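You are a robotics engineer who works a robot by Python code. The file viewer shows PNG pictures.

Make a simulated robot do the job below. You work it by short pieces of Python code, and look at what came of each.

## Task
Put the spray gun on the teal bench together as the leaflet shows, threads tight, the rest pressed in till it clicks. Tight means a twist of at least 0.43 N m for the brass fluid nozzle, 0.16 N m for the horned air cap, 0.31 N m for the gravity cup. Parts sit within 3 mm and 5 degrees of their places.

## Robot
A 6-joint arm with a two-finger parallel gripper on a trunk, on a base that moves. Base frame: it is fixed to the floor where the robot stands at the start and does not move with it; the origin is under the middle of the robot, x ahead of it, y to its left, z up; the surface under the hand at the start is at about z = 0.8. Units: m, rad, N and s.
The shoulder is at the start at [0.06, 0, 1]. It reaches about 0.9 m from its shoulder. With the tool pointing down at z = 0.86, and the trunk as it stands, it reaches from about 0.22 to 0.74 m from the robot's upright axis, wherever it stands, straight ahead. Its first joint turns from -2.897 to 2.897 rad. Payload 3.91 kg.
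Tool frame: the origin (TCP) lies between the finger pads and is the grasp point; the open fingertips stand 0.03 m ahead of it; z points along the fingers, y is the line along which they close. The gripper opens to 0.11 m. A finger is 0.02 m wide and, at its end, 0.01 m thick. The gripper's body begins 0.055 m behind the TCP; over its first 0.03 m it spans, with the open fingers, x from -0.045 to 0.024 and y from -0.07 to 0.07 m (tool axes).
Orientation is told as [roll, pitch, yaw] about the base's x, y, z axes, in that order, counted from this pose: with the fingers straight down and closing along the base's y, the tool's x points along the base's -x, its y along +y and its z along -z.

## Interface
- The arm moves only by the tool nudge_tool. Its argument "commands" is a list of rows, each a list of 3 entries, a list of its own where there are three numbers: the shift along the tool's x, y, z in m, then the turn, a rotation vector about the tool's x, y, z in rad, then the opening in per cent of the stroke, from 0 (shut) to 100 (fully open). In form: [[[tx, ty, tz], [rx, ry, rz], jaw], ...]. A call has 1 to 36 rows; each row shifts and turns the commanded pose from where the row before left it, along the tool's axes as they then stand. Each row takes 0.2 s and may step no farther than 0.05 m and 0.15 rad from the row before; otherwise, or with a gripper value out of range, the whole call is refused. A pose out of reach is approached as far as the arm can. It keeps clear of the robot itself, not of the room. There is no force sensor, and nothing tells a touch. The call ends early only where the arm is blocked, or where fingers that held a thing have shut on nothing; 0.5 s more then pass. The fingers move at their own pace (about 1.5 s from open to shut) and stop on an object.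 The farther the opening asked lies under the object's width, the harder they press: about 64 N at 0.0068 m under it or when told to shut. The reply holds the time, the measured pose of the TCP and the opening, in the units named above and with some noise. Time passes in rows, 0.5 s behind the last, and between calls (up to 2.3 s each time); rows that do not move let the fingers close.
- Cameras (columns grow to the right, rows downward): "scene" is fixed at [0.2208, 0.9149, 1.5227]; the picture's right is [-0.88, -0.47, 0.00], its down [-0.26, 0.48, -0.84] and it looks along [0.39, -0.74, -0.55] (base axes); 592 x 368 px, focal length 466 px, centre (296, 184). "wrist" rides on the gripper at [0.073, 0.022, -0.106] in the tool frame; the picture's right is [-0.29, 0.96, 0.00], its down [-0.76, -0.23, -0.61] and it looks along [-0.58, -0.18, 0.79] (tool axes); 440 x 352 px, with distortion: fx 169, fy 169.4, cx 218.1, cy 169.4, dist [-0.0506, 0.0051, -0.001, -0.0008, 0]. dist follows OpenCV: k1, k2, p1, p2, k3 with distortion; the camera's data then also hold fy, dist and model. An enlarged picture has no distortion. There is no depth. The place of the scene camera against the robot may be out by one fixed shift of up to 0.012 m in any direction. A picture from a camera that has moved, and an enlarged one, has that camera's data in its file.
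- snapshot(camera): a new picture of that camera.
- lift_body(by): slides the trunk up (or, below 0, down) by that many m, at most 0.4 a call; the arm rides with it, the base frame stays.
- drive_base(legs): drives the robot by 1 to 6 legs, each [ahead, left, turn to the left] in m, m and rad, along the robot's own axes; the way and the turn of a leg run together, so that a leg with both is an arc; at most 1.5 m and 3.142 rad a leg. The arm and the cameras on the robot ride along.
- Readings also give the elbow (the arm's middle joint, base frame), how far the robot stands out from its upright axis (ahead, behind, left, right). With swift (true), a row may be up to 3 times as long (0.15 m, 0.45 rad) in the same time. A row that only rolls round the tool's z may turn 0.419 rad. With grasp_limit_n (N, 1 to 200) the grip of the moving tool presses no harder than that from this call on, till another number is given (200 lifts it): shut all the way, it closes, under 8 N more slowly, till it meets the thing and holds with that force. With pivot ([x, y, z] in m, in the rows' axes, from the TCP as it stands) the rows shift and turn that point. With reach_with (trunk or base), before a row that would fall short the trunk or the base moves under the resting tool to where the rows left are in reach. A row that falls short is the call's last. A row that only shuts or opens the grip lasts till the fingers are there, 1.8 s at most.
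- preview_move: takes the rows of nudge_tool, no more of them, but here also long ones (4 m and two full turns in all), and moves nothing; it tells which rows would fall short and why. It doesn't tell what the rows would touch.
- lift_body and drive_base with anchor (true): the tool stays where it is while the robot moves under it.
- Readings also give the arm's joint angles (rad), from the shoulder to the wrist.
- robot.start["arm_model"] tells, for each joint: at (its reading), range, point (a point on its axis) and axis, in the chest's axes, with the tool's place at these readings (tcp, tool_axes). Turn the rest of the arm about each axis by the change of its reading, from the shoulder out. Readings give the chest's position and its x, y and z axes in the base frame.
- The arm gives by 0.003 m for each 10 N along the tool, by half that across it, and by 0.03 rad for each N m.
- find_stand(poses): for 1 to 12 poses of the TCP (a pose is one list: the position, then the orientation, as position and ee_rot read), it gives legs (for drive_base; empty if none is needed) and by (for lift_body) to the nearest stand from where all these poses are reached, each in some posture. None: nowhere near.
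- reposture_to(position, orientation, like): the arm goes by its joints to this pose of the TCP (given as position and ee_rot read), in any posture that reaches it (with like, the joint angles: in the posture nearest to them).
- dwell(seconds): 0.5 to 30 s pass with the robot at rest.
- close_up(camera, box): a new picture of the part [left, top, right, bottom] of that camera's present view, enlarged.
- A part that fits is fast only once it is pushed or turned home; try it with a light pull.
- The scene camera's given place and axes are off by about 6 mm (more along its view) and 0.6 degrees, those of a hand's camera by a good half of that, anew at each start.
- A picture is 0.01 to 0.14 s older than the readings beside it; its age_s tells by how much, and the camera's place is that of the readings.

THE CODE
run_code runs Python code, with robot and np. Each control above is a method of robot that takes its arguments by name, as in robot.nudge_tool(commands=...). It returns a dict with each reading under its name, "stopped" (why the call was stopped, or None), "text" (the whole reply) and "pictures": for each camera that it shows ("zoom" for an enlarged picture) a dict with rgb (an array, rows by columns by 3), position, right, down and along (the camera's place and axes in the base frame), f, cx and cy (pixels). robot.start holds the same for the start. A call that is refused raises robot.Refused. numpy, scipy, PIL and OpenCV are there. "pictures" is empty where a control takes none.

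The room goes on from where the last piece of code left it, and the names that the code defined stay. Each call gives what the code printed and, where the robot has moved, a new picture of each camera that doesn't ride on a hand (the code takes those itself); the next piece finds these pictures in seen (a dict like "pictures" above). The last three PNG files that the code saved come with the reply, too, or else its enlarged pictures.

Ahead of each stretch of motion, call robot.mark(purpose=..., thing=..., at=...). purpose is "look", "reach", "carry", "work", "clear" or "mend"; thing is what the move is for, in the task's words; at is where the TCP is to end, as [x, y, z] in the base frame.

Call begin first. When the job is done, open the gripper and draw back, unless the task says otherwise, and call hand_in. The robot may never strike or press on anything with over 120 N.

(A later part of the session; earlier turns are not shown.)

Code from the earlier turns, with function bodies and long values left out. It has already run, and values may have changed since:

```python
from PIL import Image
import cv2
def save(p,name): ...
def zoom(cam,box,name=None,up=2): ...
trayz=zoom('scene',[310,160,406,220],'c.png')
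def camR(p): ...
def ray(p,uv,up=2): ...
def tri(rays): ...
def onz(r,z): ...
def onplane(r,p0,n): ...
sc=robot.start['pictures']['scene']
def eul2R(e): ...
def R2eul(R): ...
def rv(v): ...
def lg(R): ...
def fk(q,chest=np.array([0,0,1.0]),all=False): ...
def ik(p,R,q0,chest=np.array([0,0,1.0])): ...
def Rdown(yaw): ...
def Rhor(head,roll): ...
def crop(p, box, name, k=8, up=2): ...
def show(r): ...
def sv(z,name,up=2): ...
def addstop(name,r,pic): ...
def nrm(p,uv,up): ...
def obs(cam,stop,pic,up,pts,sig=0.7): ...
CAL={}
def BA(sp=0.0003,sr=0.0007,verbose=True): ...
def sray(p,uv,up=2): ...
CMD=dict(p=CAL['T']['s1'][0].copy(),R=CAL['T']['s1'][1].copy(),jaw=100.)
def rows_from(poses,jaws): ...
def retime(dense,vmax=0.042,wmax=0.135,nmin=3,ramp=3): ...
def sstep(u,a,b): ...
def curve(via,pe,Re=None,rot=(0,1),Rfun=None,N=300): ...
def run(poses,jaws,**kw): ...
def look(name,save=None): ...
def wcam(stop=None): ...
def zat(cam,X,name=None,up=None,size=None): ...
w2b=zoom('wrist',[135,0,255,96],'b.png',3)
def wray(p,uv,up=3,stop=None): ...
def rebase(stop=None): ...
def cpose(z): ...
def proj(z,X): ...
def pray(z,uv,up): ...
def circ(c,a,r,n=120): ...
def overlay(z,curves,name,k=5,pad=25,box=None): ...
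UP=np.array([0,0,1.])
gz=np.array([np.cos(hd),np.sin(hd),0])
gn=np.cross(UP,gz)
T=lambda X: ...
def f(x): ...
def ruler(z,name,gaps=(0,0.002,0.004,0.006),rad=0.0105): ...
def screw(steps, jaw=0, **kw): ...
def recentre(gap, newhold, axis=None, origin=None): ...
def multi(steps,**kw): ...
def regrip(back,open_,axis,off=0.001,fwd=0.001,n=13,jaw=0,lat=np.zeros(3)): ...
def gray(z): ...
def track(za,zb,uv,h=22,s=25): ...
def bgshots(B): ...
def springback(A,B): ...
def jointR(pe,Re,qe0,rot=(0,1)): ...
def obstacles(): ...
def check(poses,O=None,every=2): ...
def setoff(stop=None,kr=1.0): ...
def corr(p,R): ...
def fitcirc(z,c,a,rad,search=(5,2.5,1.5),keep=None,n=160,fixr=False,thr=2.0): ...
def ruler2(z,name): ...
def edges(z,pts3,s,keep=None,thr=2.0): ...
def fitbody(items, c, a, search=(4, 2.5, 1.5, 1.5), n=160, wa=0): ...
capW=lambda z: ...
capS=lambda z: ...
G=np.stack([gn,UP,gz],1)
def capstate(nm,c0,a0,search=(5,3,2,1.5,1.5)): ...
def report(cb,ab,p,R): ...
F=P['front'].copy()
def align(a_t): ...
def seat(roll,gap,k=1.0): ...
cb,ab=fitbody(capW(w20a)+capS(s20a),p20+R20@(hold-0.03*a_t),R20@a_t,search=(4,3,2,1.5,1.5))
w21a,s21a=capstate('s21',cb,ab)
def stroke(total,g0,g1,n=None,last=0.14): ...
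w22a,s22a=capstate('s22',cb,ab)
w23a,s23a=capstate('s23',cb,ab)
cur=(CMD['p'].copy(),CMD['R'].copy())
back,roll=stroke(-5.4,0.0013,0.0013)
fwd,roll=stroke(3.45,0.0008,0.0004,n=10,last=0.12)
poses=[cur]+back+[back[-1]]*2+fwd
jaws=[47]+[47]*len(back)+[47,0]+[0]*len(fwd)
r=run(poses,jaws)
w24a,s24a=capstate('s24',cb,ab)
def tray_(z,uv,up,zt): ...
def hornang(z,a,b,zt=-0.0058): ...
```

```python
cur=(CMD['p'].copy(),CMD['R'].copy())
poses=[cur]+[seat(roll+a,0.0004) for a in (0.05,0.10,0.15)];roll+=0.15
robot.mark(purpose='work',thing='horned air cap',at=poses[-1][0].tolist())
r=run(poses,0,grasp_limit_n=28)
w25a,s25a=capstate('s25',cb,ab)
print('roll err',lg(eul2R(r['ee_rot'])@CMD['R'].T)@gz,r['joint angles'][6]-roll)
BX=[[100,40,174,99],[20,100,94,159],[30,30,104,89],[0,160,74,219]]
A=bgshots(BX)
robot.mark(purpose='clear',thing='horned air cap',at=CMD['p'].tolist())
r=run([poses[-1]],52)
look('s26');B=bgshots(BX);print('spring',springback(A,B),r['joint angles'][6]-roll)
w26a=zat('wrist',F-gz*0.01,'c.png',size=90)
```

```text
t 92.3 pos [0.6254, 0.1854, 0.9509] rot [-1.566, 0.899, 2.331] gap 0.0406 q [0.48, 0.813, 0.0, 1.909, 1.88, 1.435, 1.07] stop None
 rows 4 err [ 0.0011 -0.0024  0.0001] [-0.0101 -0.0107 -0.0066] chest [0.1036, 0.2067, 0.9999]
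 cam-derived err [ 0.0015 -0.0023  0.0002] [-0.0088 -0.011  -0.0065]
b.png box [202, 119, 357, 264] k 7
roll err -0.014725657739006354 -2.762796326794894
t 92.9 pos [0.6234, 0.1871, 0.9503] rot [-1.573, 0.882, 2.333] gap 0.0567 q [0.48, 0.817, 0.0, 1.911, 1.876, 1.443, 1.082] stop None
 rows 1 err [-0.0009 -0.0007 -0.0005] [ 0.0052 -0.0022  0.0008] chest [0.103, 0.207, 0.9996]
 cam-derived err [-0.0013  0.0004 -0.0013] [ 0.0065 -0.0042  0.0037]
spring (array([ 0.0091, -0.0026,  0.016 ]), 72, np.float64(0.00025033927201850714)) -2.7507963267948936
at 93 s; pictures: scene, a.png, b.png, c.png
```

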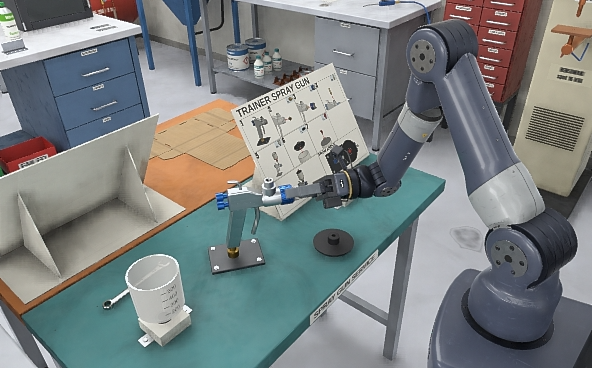

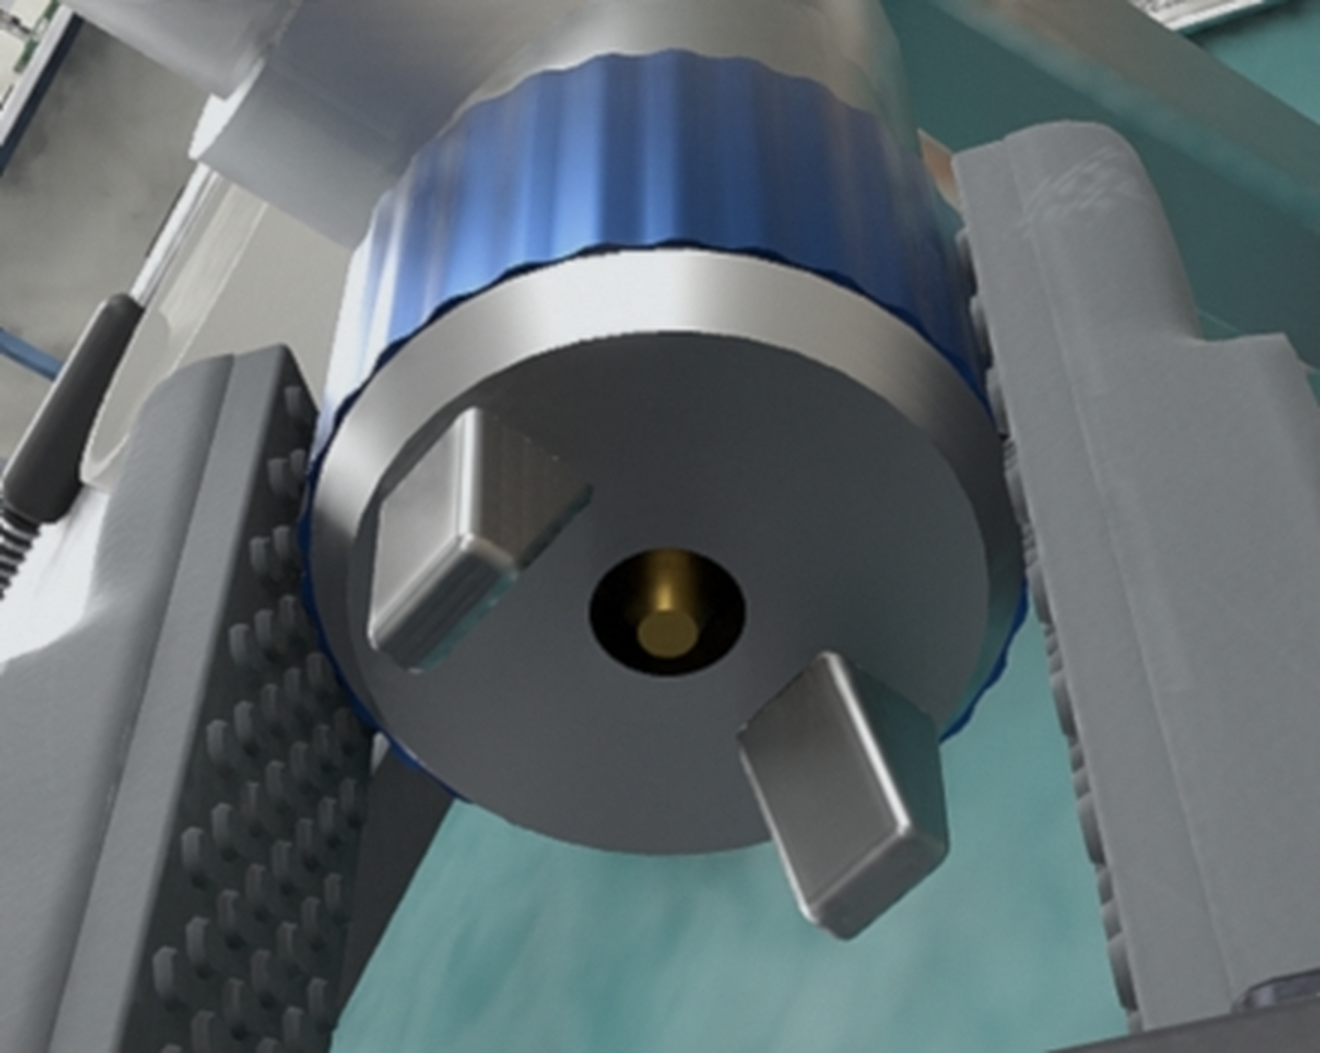

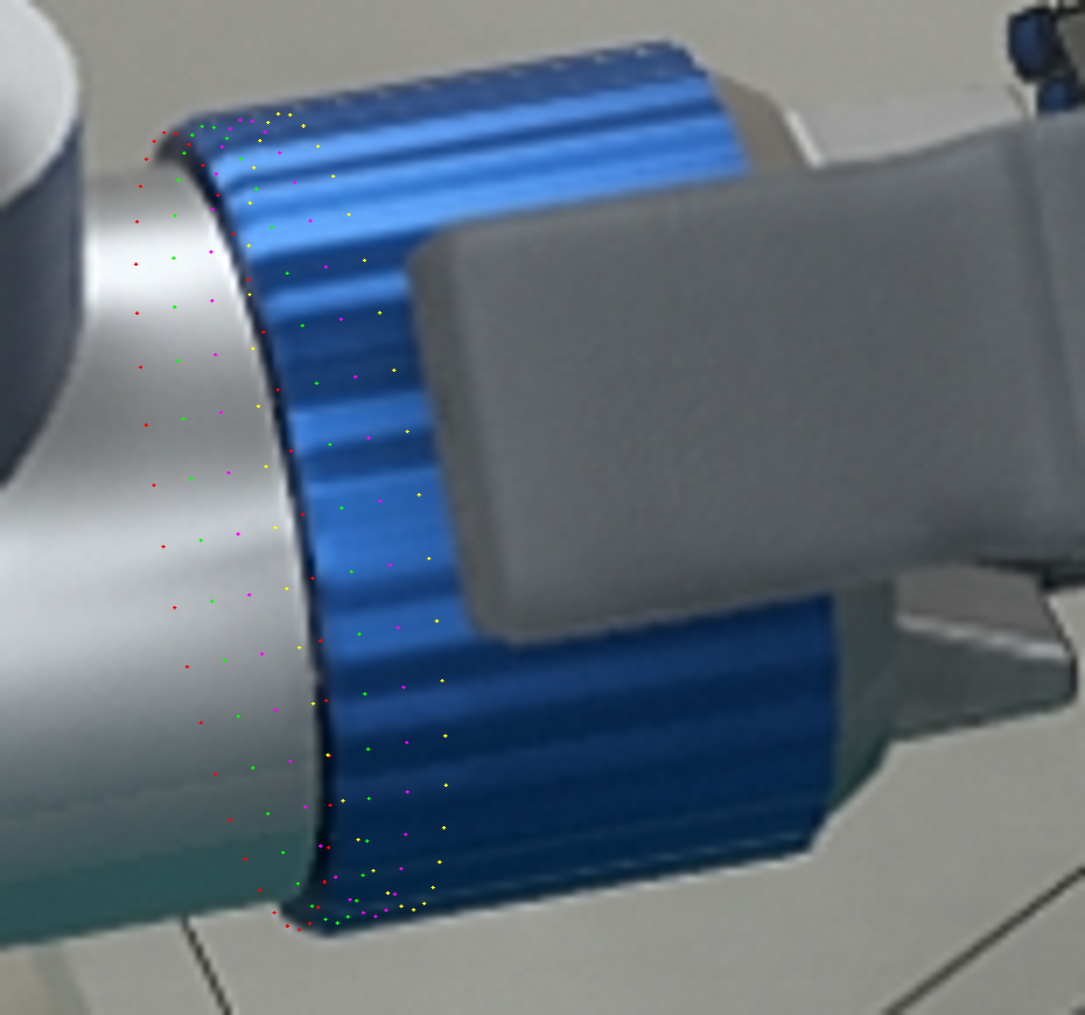

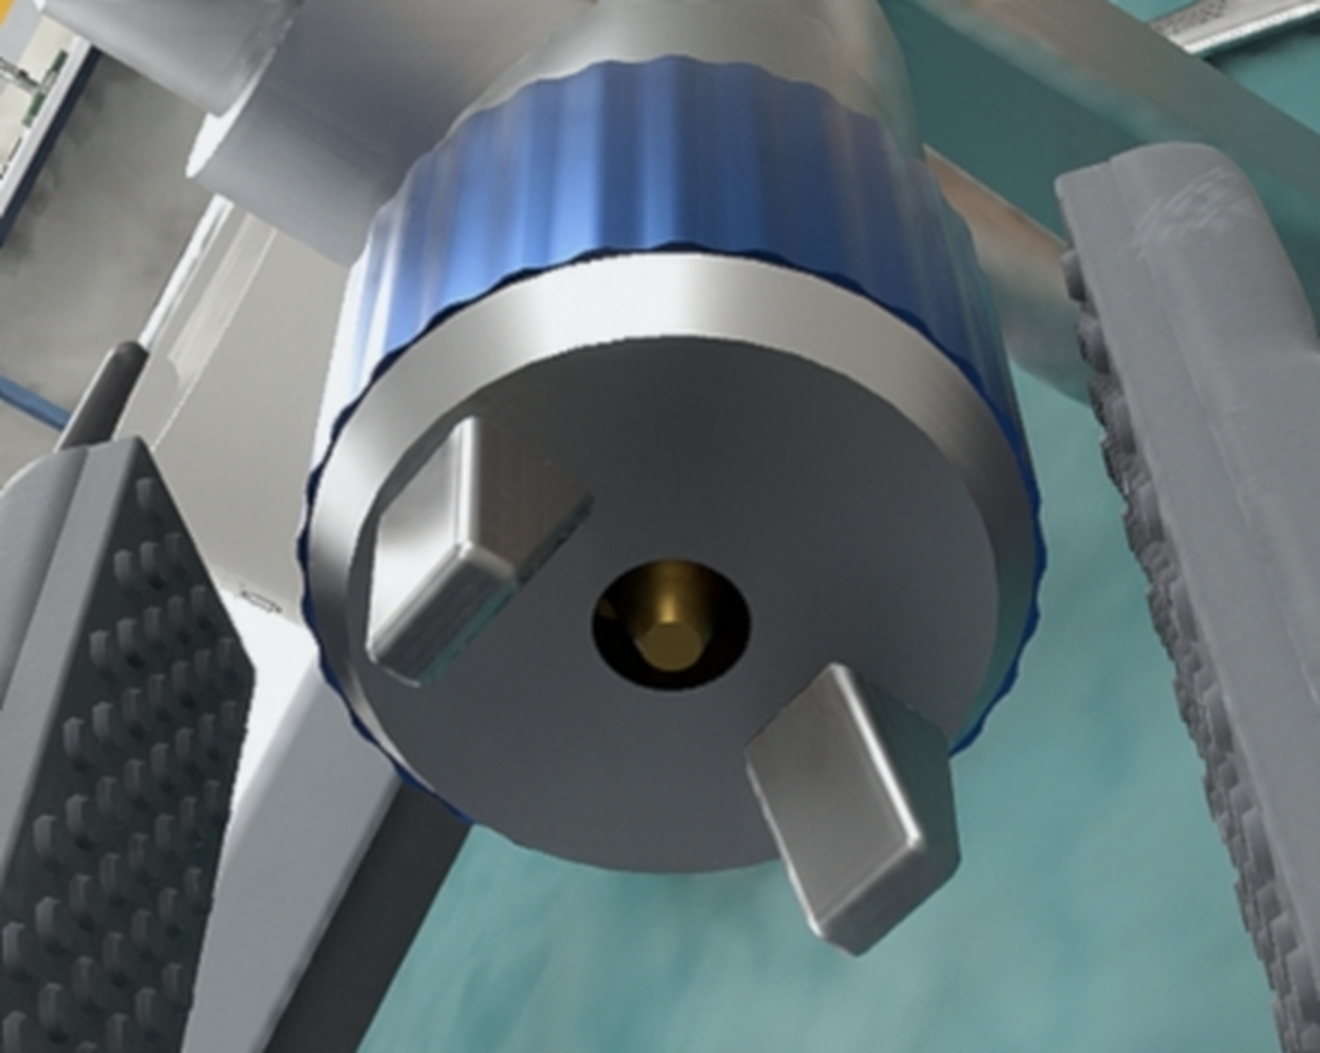

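```python
obs('w','s26',w26a,3,{'tipOn':(671,647),('F',1,-1):(138,434),('F',1,1):(1054,178),('F',-1,-1):(256,670)},1.0)
BA(0.0008,0.0012,verbose=False);P=CAL['P'];F=P['front'].copy();SEAT=F+gz*0.012
# rectify cap's front plane and horn-top plane
def rectify(z,c,e1,e2,half,name=None,n=800):
    g=np.linspace(-half,half,n);X=c+g[None,:,None]*e1-g[:,None,None]*e2
    uv=proj(z,X.reshape(-1,3)).reshape(n,n,2).astype(np.float32)-0.5
    im=cv2.remap(np.asarray(z['rgb']),uv[...,0],uv[...,1],cv2.INTER_CUBIC)
    cv2.line(im,(n//2,0),(n//2,n),(255,0,0),1);cv2.line(im,(0,n//2),(n,n//2),(255,0,0),1)
    if name: Image.fromarray(im).save(name)
    return im
cf,rr,uv=fitcirc(w26a,SEAT-gz*0.0303,gz,0.018)
rectify(w26a,cf,-gn,UP,0.022,'a.png');rectify(w26a,cf-gz*0.0127,-gn,UP,0.022,'b.png')
s26a=zat('scene',F-gz*0.01,'c.png')
```

```text
fit n 136 med 0.12 r 0.01799 uv [223.9347 208.9838]
at 93 s; pictures: a.png, b.png, c.png
```

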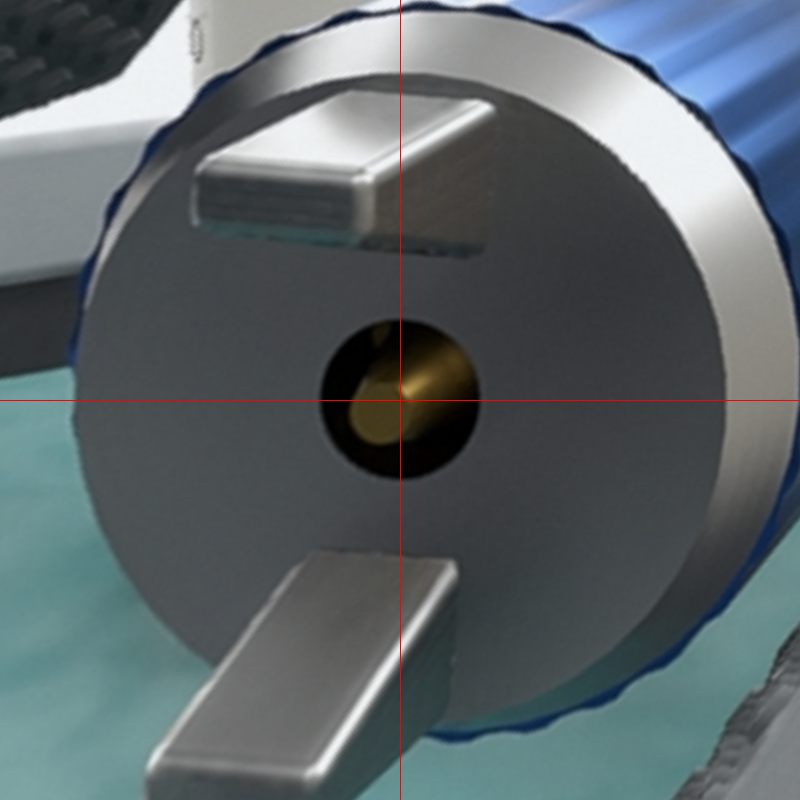

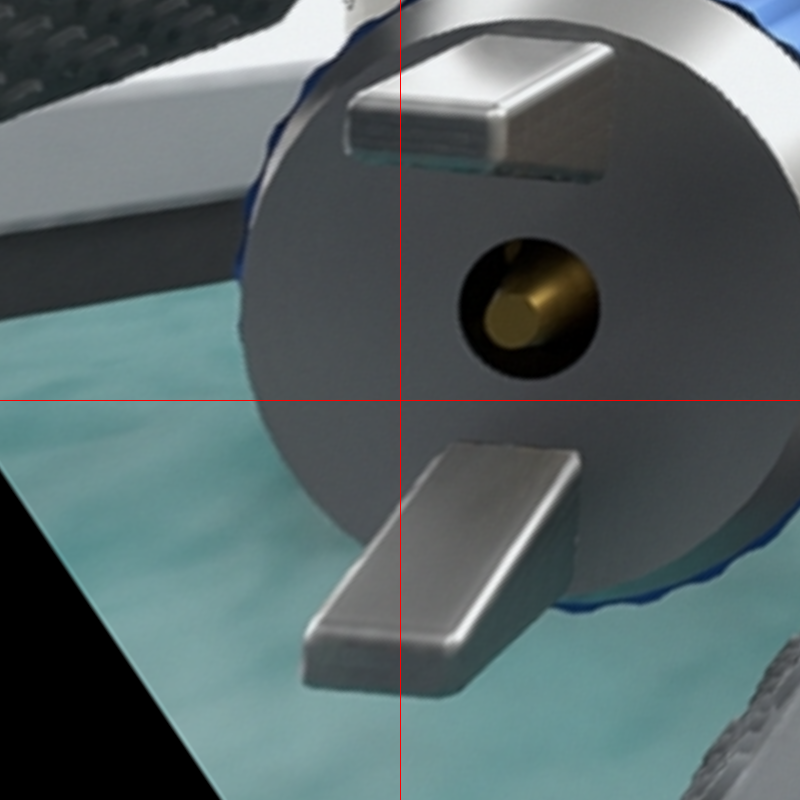

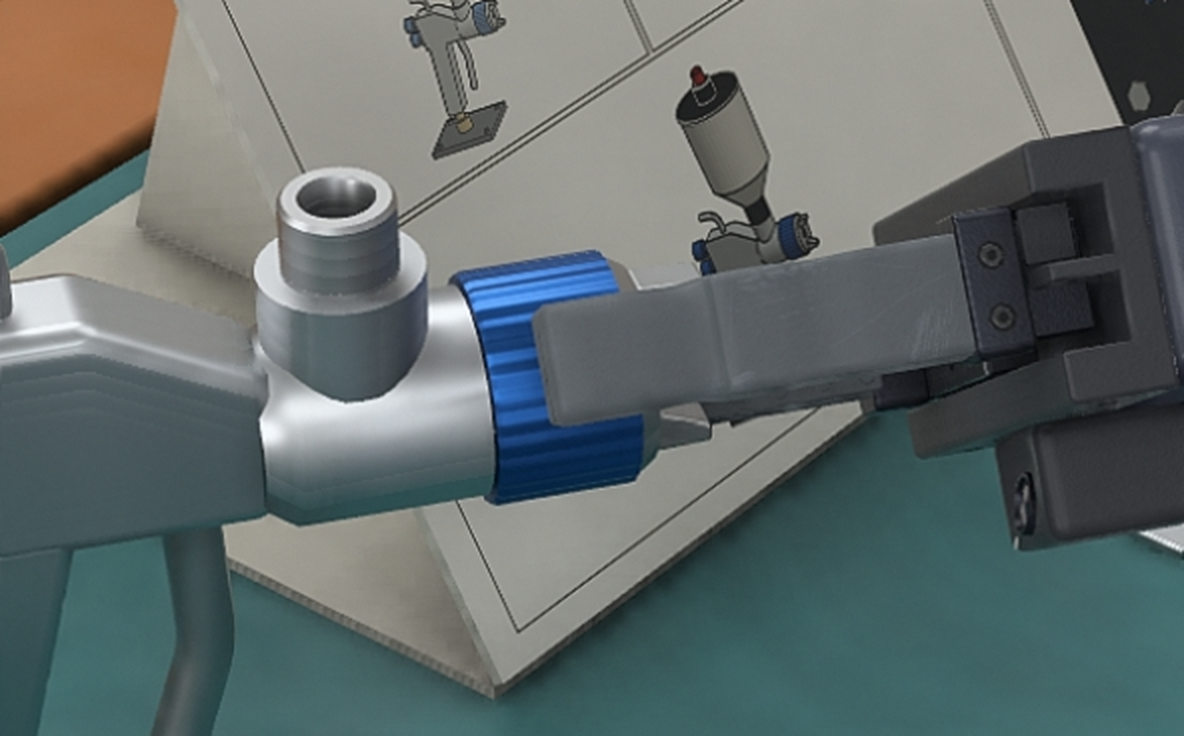

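```python
fp=P['fil_top'].copy();print(fp,P['trayA'])
LB1=onz(sray(sc,(282,219),1),0.804);LB2=onz(sray(sc,(370,153),1),0.804);le=(LB1-LB2)/np.linalg.norm(LB1-LB2);LT1=onplane(sray(sc,(232,109),1),LB1,le)
LEAF=np.array([LB2+(LB1-LB2)*a+(LT1-LB1)*b for a in np.linspace(0,1,40) for b in np.linspace(0,1,30)]);print(LB1,LB2,LT1)
zt=P['trayA'][2]
cs=[circ(fp,UP,0.0057,30),circ(fp-UP*0.003,UP,0.0057,30),circ(np.r_[fp[:2],zt+0.003],UP,0.0085,40),circ(np.r_[fp[:2],zt+0.003],UP,0.0063,30),circ(np.r_[fp[:2],zt],UP,0.0085,40)]
overlay(trayz,cs,'a.png');overlay(w2b,cs,'b.png')
setoff()
hov=np.r_[fp[:2],0.90];Rf=Rdown(np.radians(-100));pc=CMD['p']
dense=curve([pc-gz*0.10,[0.545,0.02,0.965],hov+[-0.005,0.01,0.06]],hov,Rf,rot=(0.12,0.97))
poses,u=retime(dense,vmax=0.035,wmax=0.145);check(poses);check(poses,LEAF,3)
jaws=52-24*sstep(u,0.3,0.9)
print(robot.preview_move(commands=rows_from(poses,jaws))['text']);print(np.array([G.T@(p-pc) for p,R in poses[:5]]))
```

```text
[ 0.5865 -0.0889  0.853 ] [ 0.6221 -0.0147  0.8201]
[0.7039 0.1182 0.804 ] [ 0.6246 -0.3006  0.804 ] [0.8476 0.091  1.067 ]
a.png box [240, 59, 329, 189] k 8
b.png box [177, 212, 292, 343] k 8
true-cmd [-0.0008 -0.0002  0.    ] [ 0.0064 -0.0037  0.0027]
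0 [0.616 0.18  0.951] [0.5  0.81 0.   1.92 1.85 1.45 1.08] 0.0 low 0.872 near 0.009
2 [0.578 0.136 0.952] [0.67 0.78 0.   1.93 1.65 1.49 1.08] 0.0 low 0.876 near 0.029
4 [0.554 0.094 0.955] [0.79 0.71 0.   1.82 1.32 1.45 1.14] 0.0 low 0.896 near 0.078
6 [0.548 0.062 0.959] [0.8  0.66 0.   1.68 1.06 1.43 1.19] 0.0 low 0.922 near 0.111
8 [0.549 0.033 0.962] [0.78 0.63 0.   1.55 0.82 1.41 1.22] 0.0 low 0.933 near 0.142
10 [0.553 0.005 0.963] [0.74 0.62 0.   1.44 0.59 1.39 1.21] 0.0 low 0.927 near 0.174
12 [ 0.562 -0.025  0.963] [0.68 0.63 0.   1.35 0.37 1.35 1.19] 0.0 low 0.921 near 0.209
14 [ 0.574 -0.059  0.954] [0.63 0.66 0.   1.28 0.14 1.27 1.16] 0.0 low 0.909 near 0.222
16 [ 0.585 -0.087  0.911] [ 0.61  0.74  0.    1.27 -0.    1.13  1.14] 0.0 low 0.866 near 0.198
17 [ 0.586 -0.089  0.9  ] [ 0.61  0.76  0.    1.27 -0.    1.1   1.14] 0.0 low 0.855 near 0.196
0 [0.616 0.18  0.951] [0.5  0.81 0.   1.92 1.85 1.45 1.08] 0.0 low 0.872 near 0.119
3 [0.562 0.113 0.953] [0.75 0.74 0.   1.88 1.47 1.47 1.11] 0.0 low 0.885 near 0.144
6 [0.548 0.062 0.959] [0.8  0.66 0.   1.68 1.06 1.43 1.19] 0.0 low 0.922 near 0.151
9 [0.551 0.019 0.963] [0.76 0.63 0.   1.49 0.71 1.4  1.22] 0.0 low 0.93 near 0.143
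12 [ 0.562 -0.025  0.963] [0.68 0.63 0.   1.35 0.37 1.35 1.19] 0.0 low 0.921 near 0.127
15 [ 0.582 -0.078  0.933] [0.61 0.7  0.   1.27 0.03 1.18 1.14] 0.0 low 0.888 near 0.086
17 [ 0.586 -0.089  0.9  ] [ 0.61  0.76  0.    1.27 -0.    1.1   1.14] 0.0 low 0.855 near 0.064
every row is in reach
[[-0.0001  0.     -0.0116]
 [-0.0011  0.0002 -0.0347]
 [-0.0052  0.0011 -0.0691]
 [-0.0119  0.0025 -0.0968]
 [-0.0194  0.0041 -0.1155]]
at 93 s; pictures: scene, a.png, b.png
```

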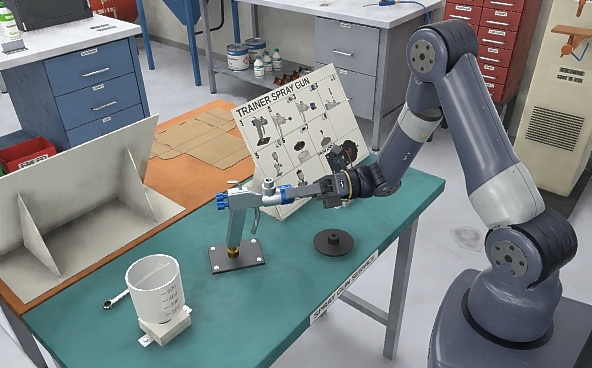

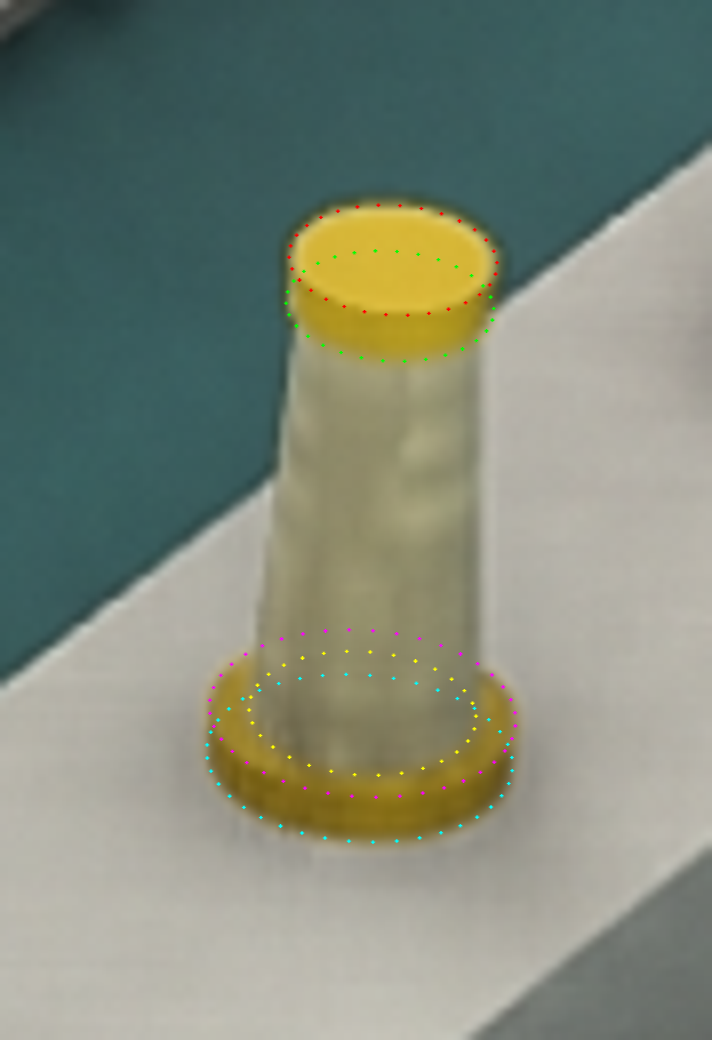

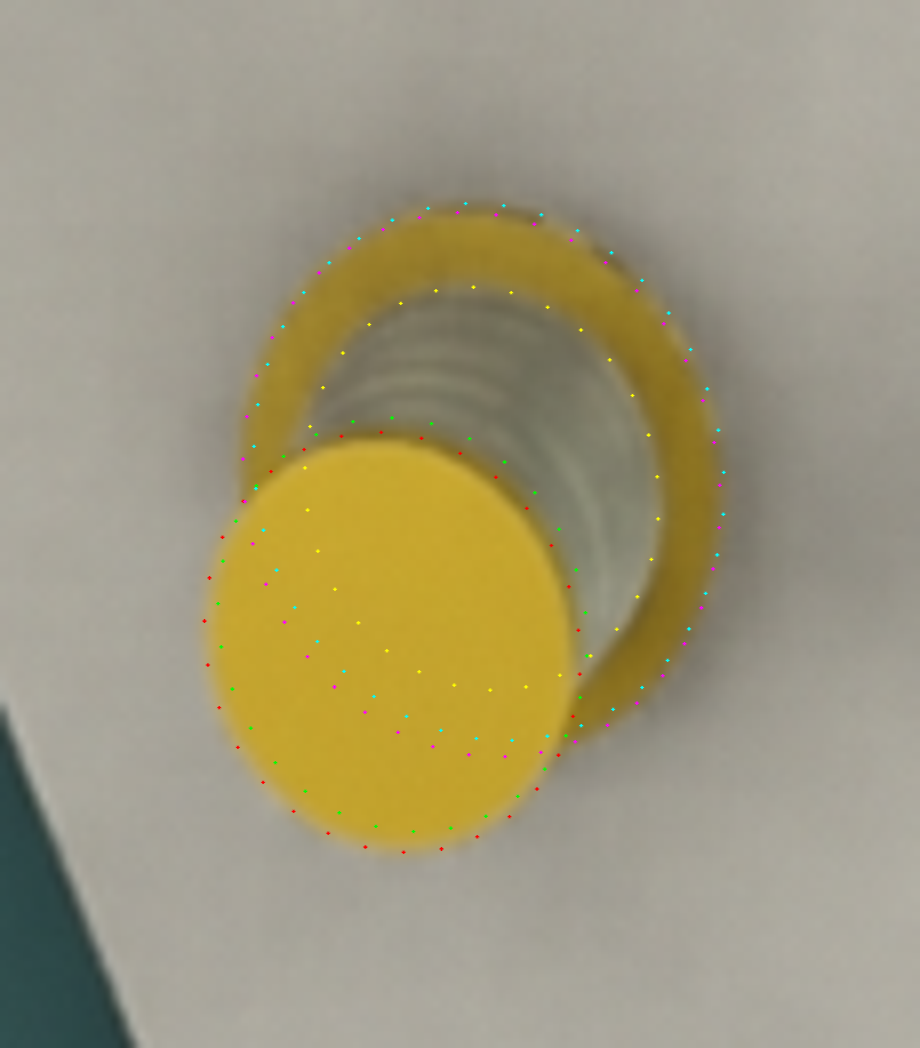

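```python
robot.mark(purpose='reach',thing='paint filter',at=[float(fp[0]),float(fp[1]),0.8537])
r=run(poses,jaws)
w27=look('s27');w27a=zat('wrist',fp-UP*0.005,'a.png');s27a=zat('scene',fp,'b.png');w27b=zat('wrist',P['plug_top'],'c.png')
```

```text
t 97.5 pos [0.585, -0.0901, 0.8975] rot [-0.001, 0.009, -1.746] gap 0.0308 q [0.618, 0.768, 0.0, 1.272, 0.009, 1.105, 1.127] stop None
 rows 18 err [-0.0015 -0.0012 -0.0025] [ 0.009  -0.0006 -0.0007] chest [0.1031, 0.2066, 0.9996]
 cam-derived err [-0.0016  0.0006 -0.0029] [ 0.0105 -0.0001  0.001 ]
at 98 s; pictures: scene, a.png, b.png, c.png
```

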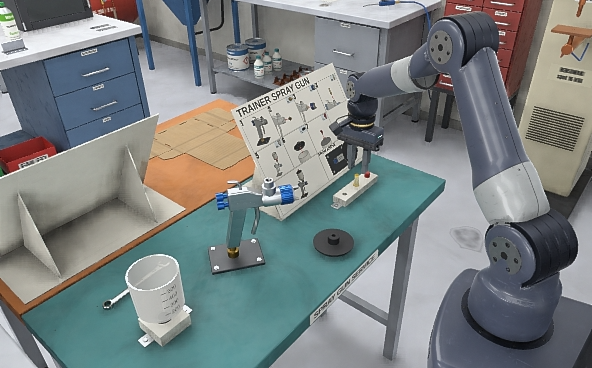

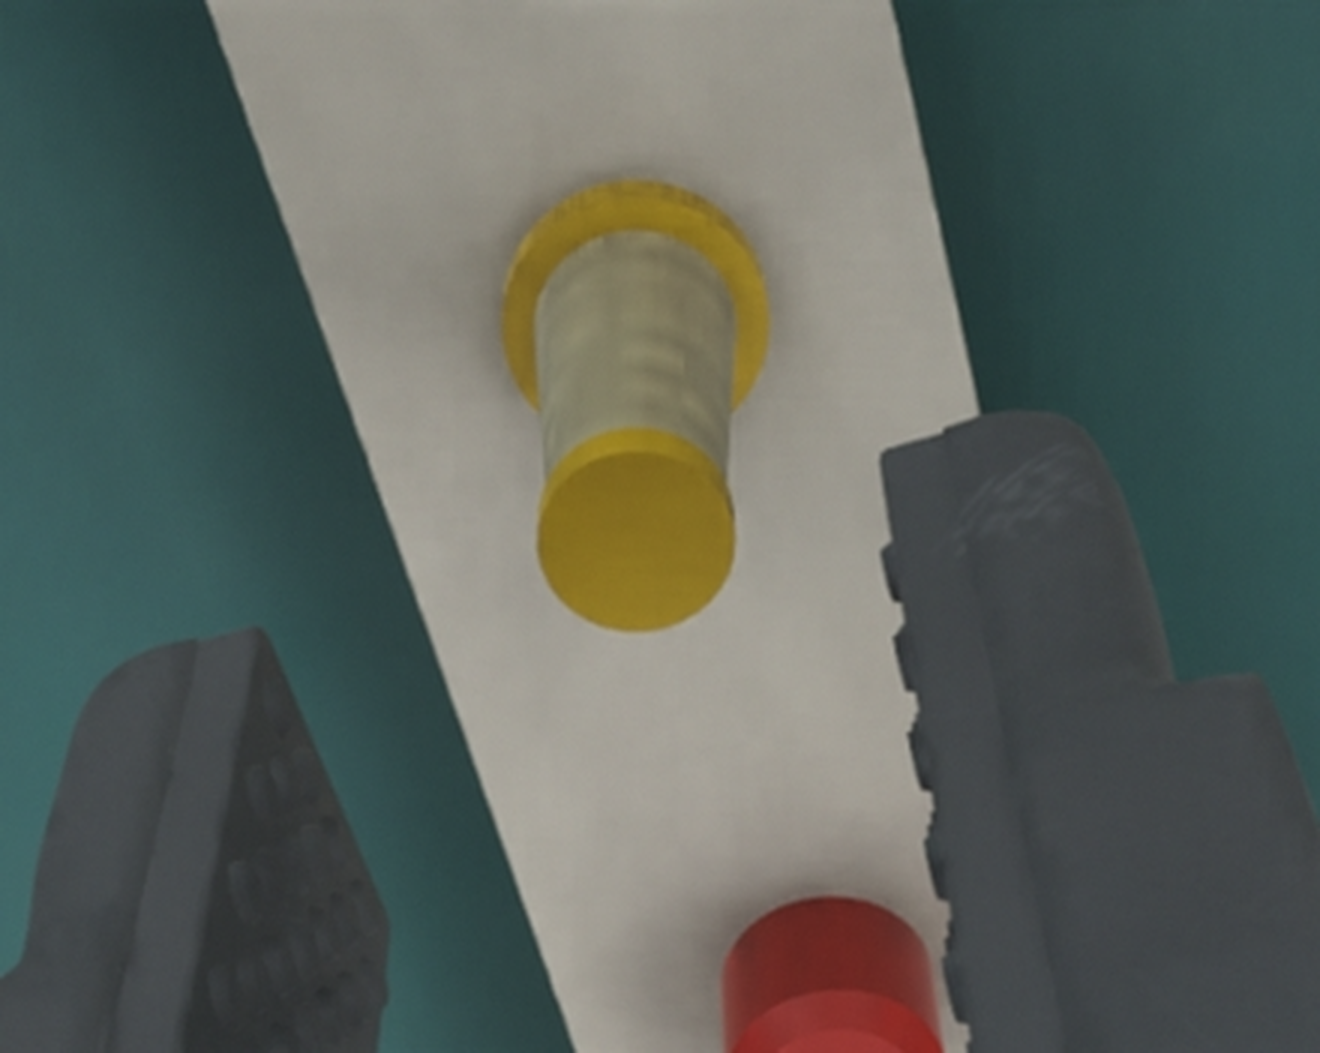

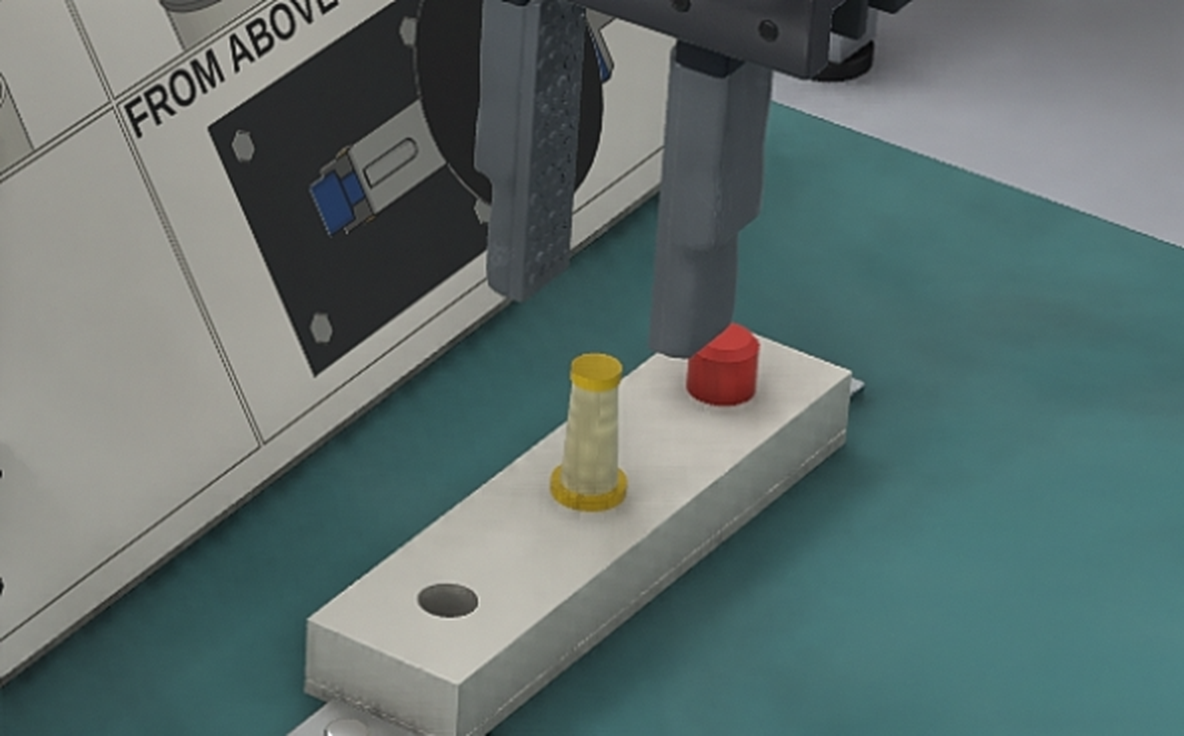

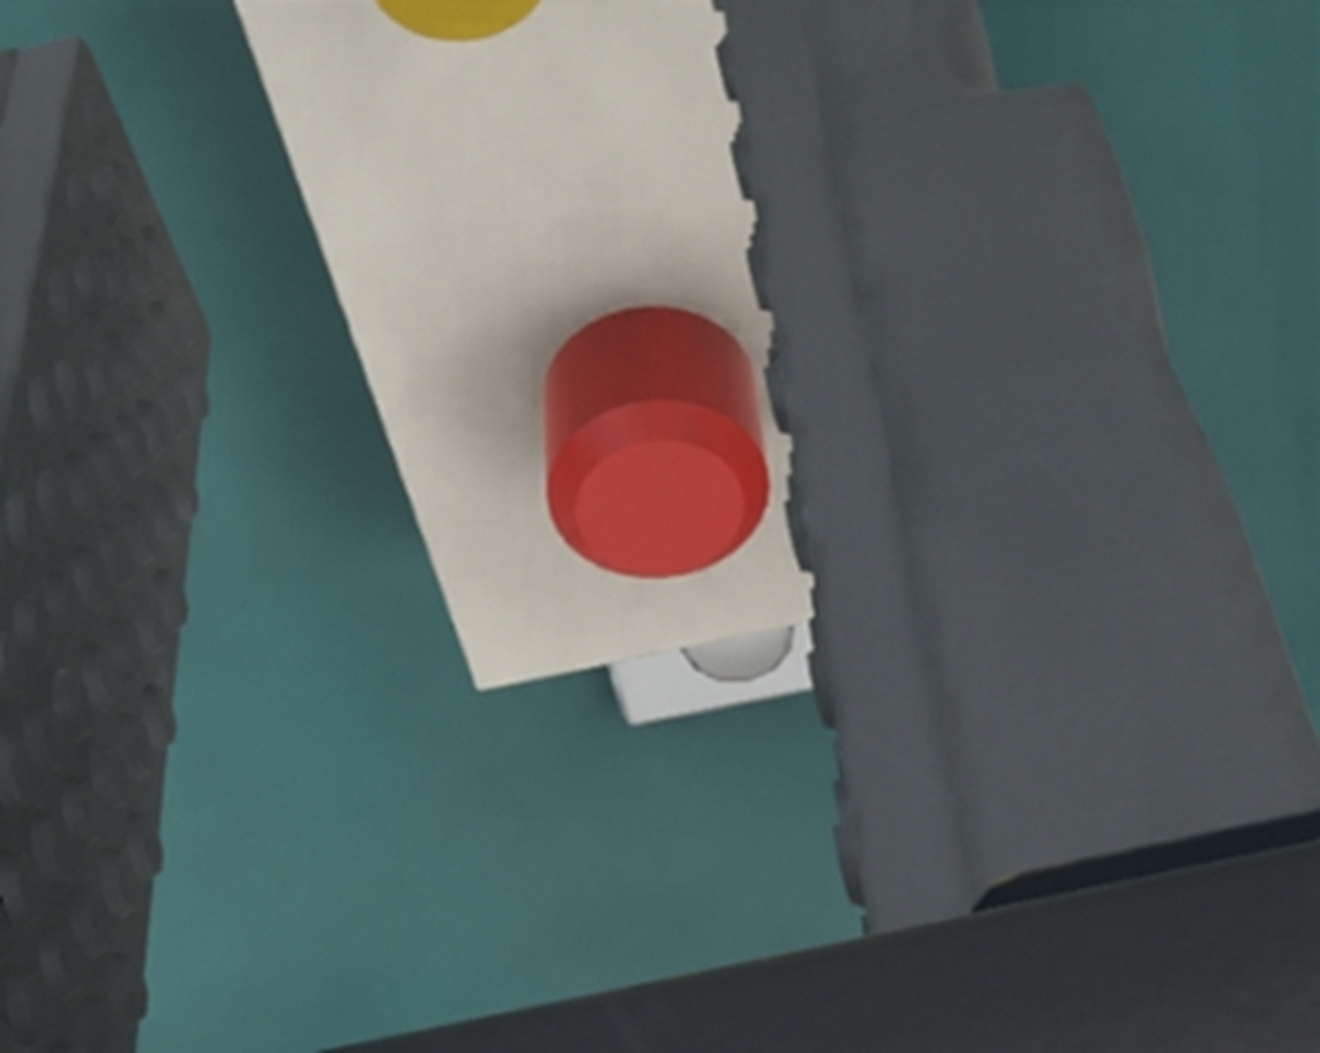

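```python
obs('w','s27',w27a,3,{'fil_top':(636,541)});obs('w','s27',w27b,3,{'plug_top':(659,508),'trayC':(477,692)})
obs('w','s27',w27a,3,{('F',1,-1):(261,626),('F',-1,-1):(390,918),('F',1,1):(879,453)},1.5)
obs('s','s27',s27a,2,{('F',1,1):(521,302),('F',-1,1):(571,262),('F',1,-1):(649,349)},1.5)
BA(0.0008,0.0012,verbose=False);P=CAL['P'];fp=P['fil_top'].copy();print(fp,P['trayA'],P['inlet'],CAL['fg'])
rebase();setoff()
tgt,Rg=corr(np.r_[fp[:2],P['trayA'][2]+0.003+0.0302],Rf)
poses,u=retime(curve([tgt+[0,0,0.03]],tgt,Rg),vmax=0.018,ramp=2)
jaws=list(28-8*u)+[20,0];poses+=[poses[-1]]*2
robot.mark(purpose='reach',thing='paint filter',at=tgt.tolist())
r=run(poses,jaws,grasp_limit_n=40)
look('s28');w28a=zat('wrist',fp-UP*0.015,'a.png');s28a=zat('scene',fp-UP*0.01,'b.png')
```

```text
[ 0.5864 -0.0887  0.8529] [ 0.6221 -0.0146  0.8199] [0.6681 0.2266 0.9948] [-0.0004  0.0008 -0.0005]
true-cmd [0. 0. 0.] [0. 0. 0.]
t 99.9 pos [0.5872, -0.0892, 0.8522] rot [0.003, -0.004, -1.744] gap 0.0153 q [0.609, 0.836, 0.0, 1.311, -0.002, 0.988, 1.141] stop None
 rows 6 err [ 0.0008 -0.0005 -0.0009] [-0.0045 -0.0023  0.0013] chest [0.1031, 0.2066, 0.9996]
 cam-derived err [-0.0001  0.0012 -0.0009] [-0.0038 -0.0042 -0.0029]
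at 100 s; pictures: scene, a.png, b.png
```

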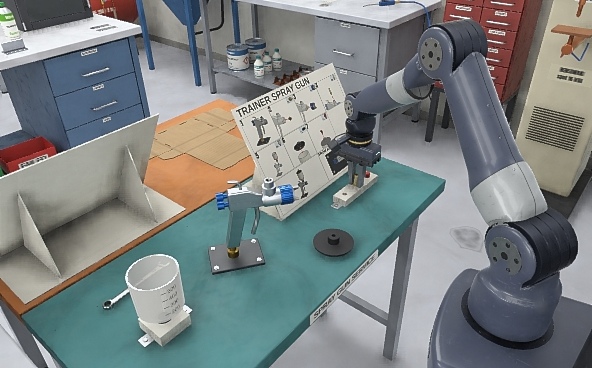

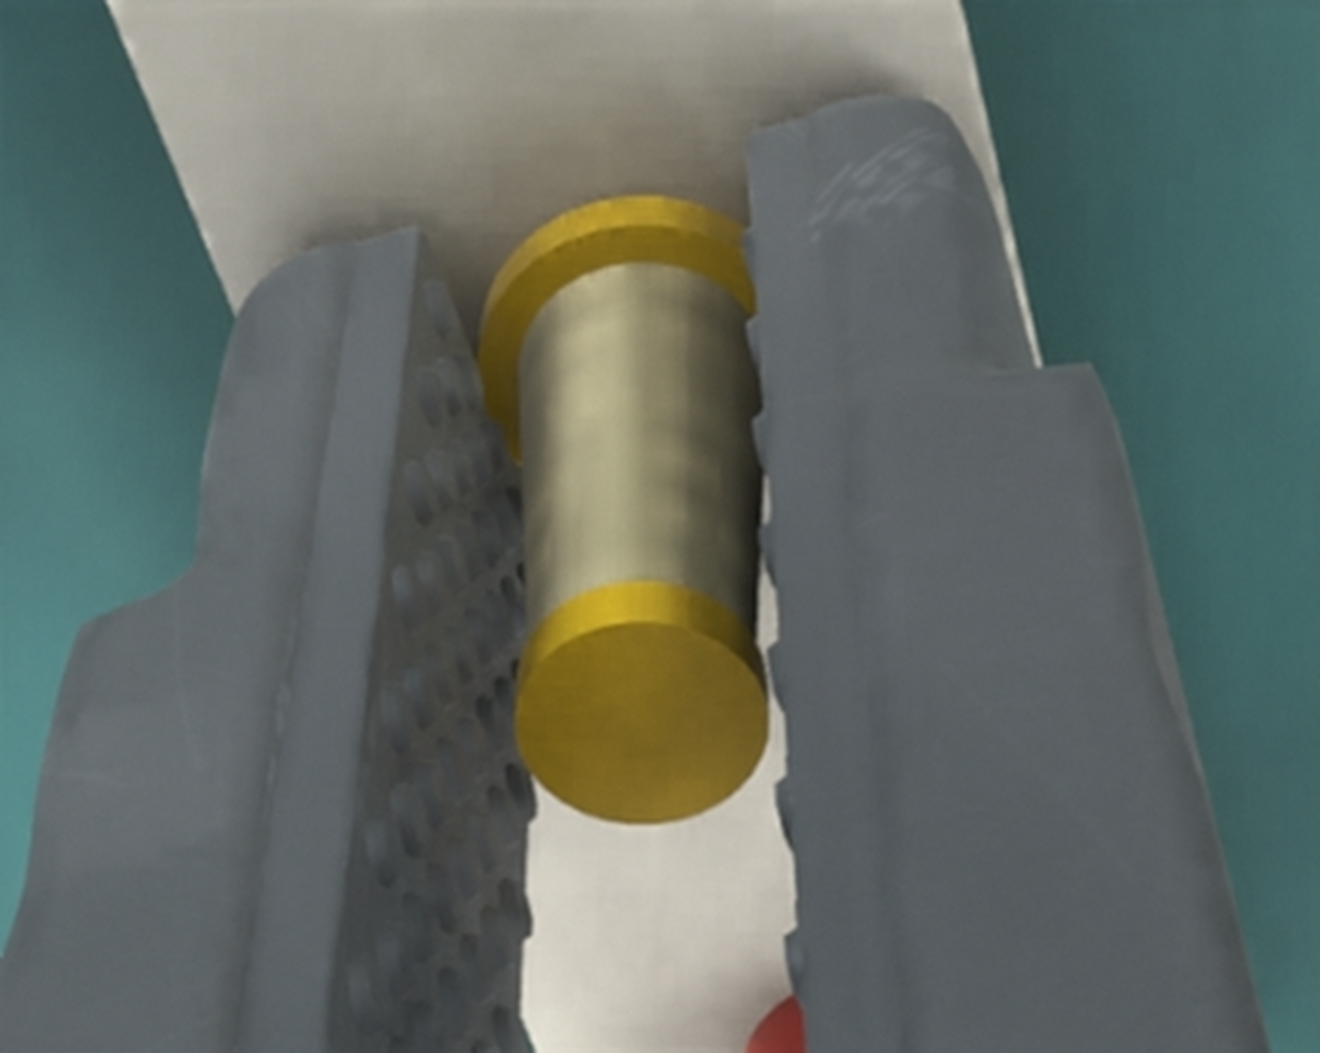

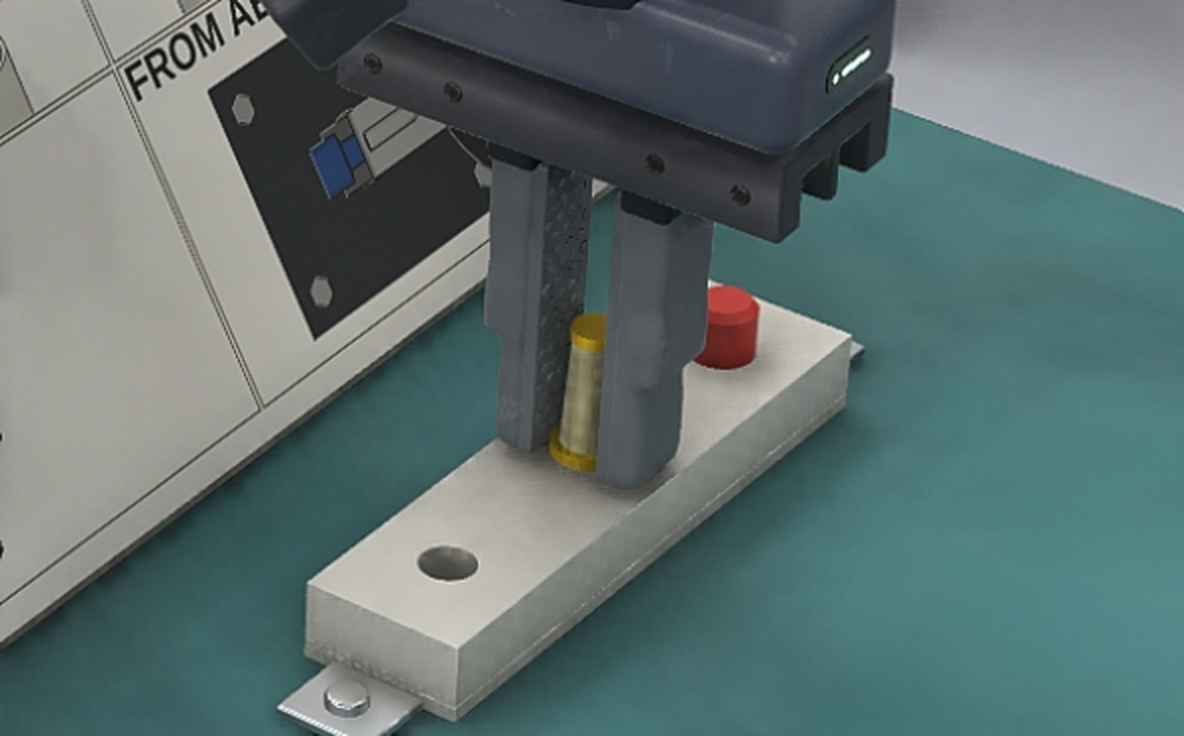

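```python
tgt=CMD['p']+UP*0.002;Rg=rv([0.003,0.003,0])@CMD['R'];cur=(CMD['p'].copy(),CMD['R'].copy())
robot.mark(purpose='mend',thing='paint filter',at=tgt.tolist())
r=run([cur,(tgt,Rg),(tgt,Rg),(tgt,Rg)],[19,19,19,0])
look('s29');w29a=zat('wrist',fp-UP*0.015,'a.png');s29a=zat('scene',fp-UP*0.01,'b.png')
```

```text
t 102.1 pos [0.5863, -0.0858, 0.8559] rot [-0.001, -0.002, -1.746] gap 0.011 q [0.607, 0.831, 0.0, 1.309, -0.002, 1.0, 1.143] stop None
 rows 4 err [-0.0001  0.0029  0.0008] [-0.0048 -0.0017 -0.0007] chest [0.103, 0.2066, 0.9996]
 cam-derived err [ 0.0003  0.0019 -0.0007] [-0.0056 -0.0038 -0.0007]
at 102 s; pictures: scene, a.png, b.png
```

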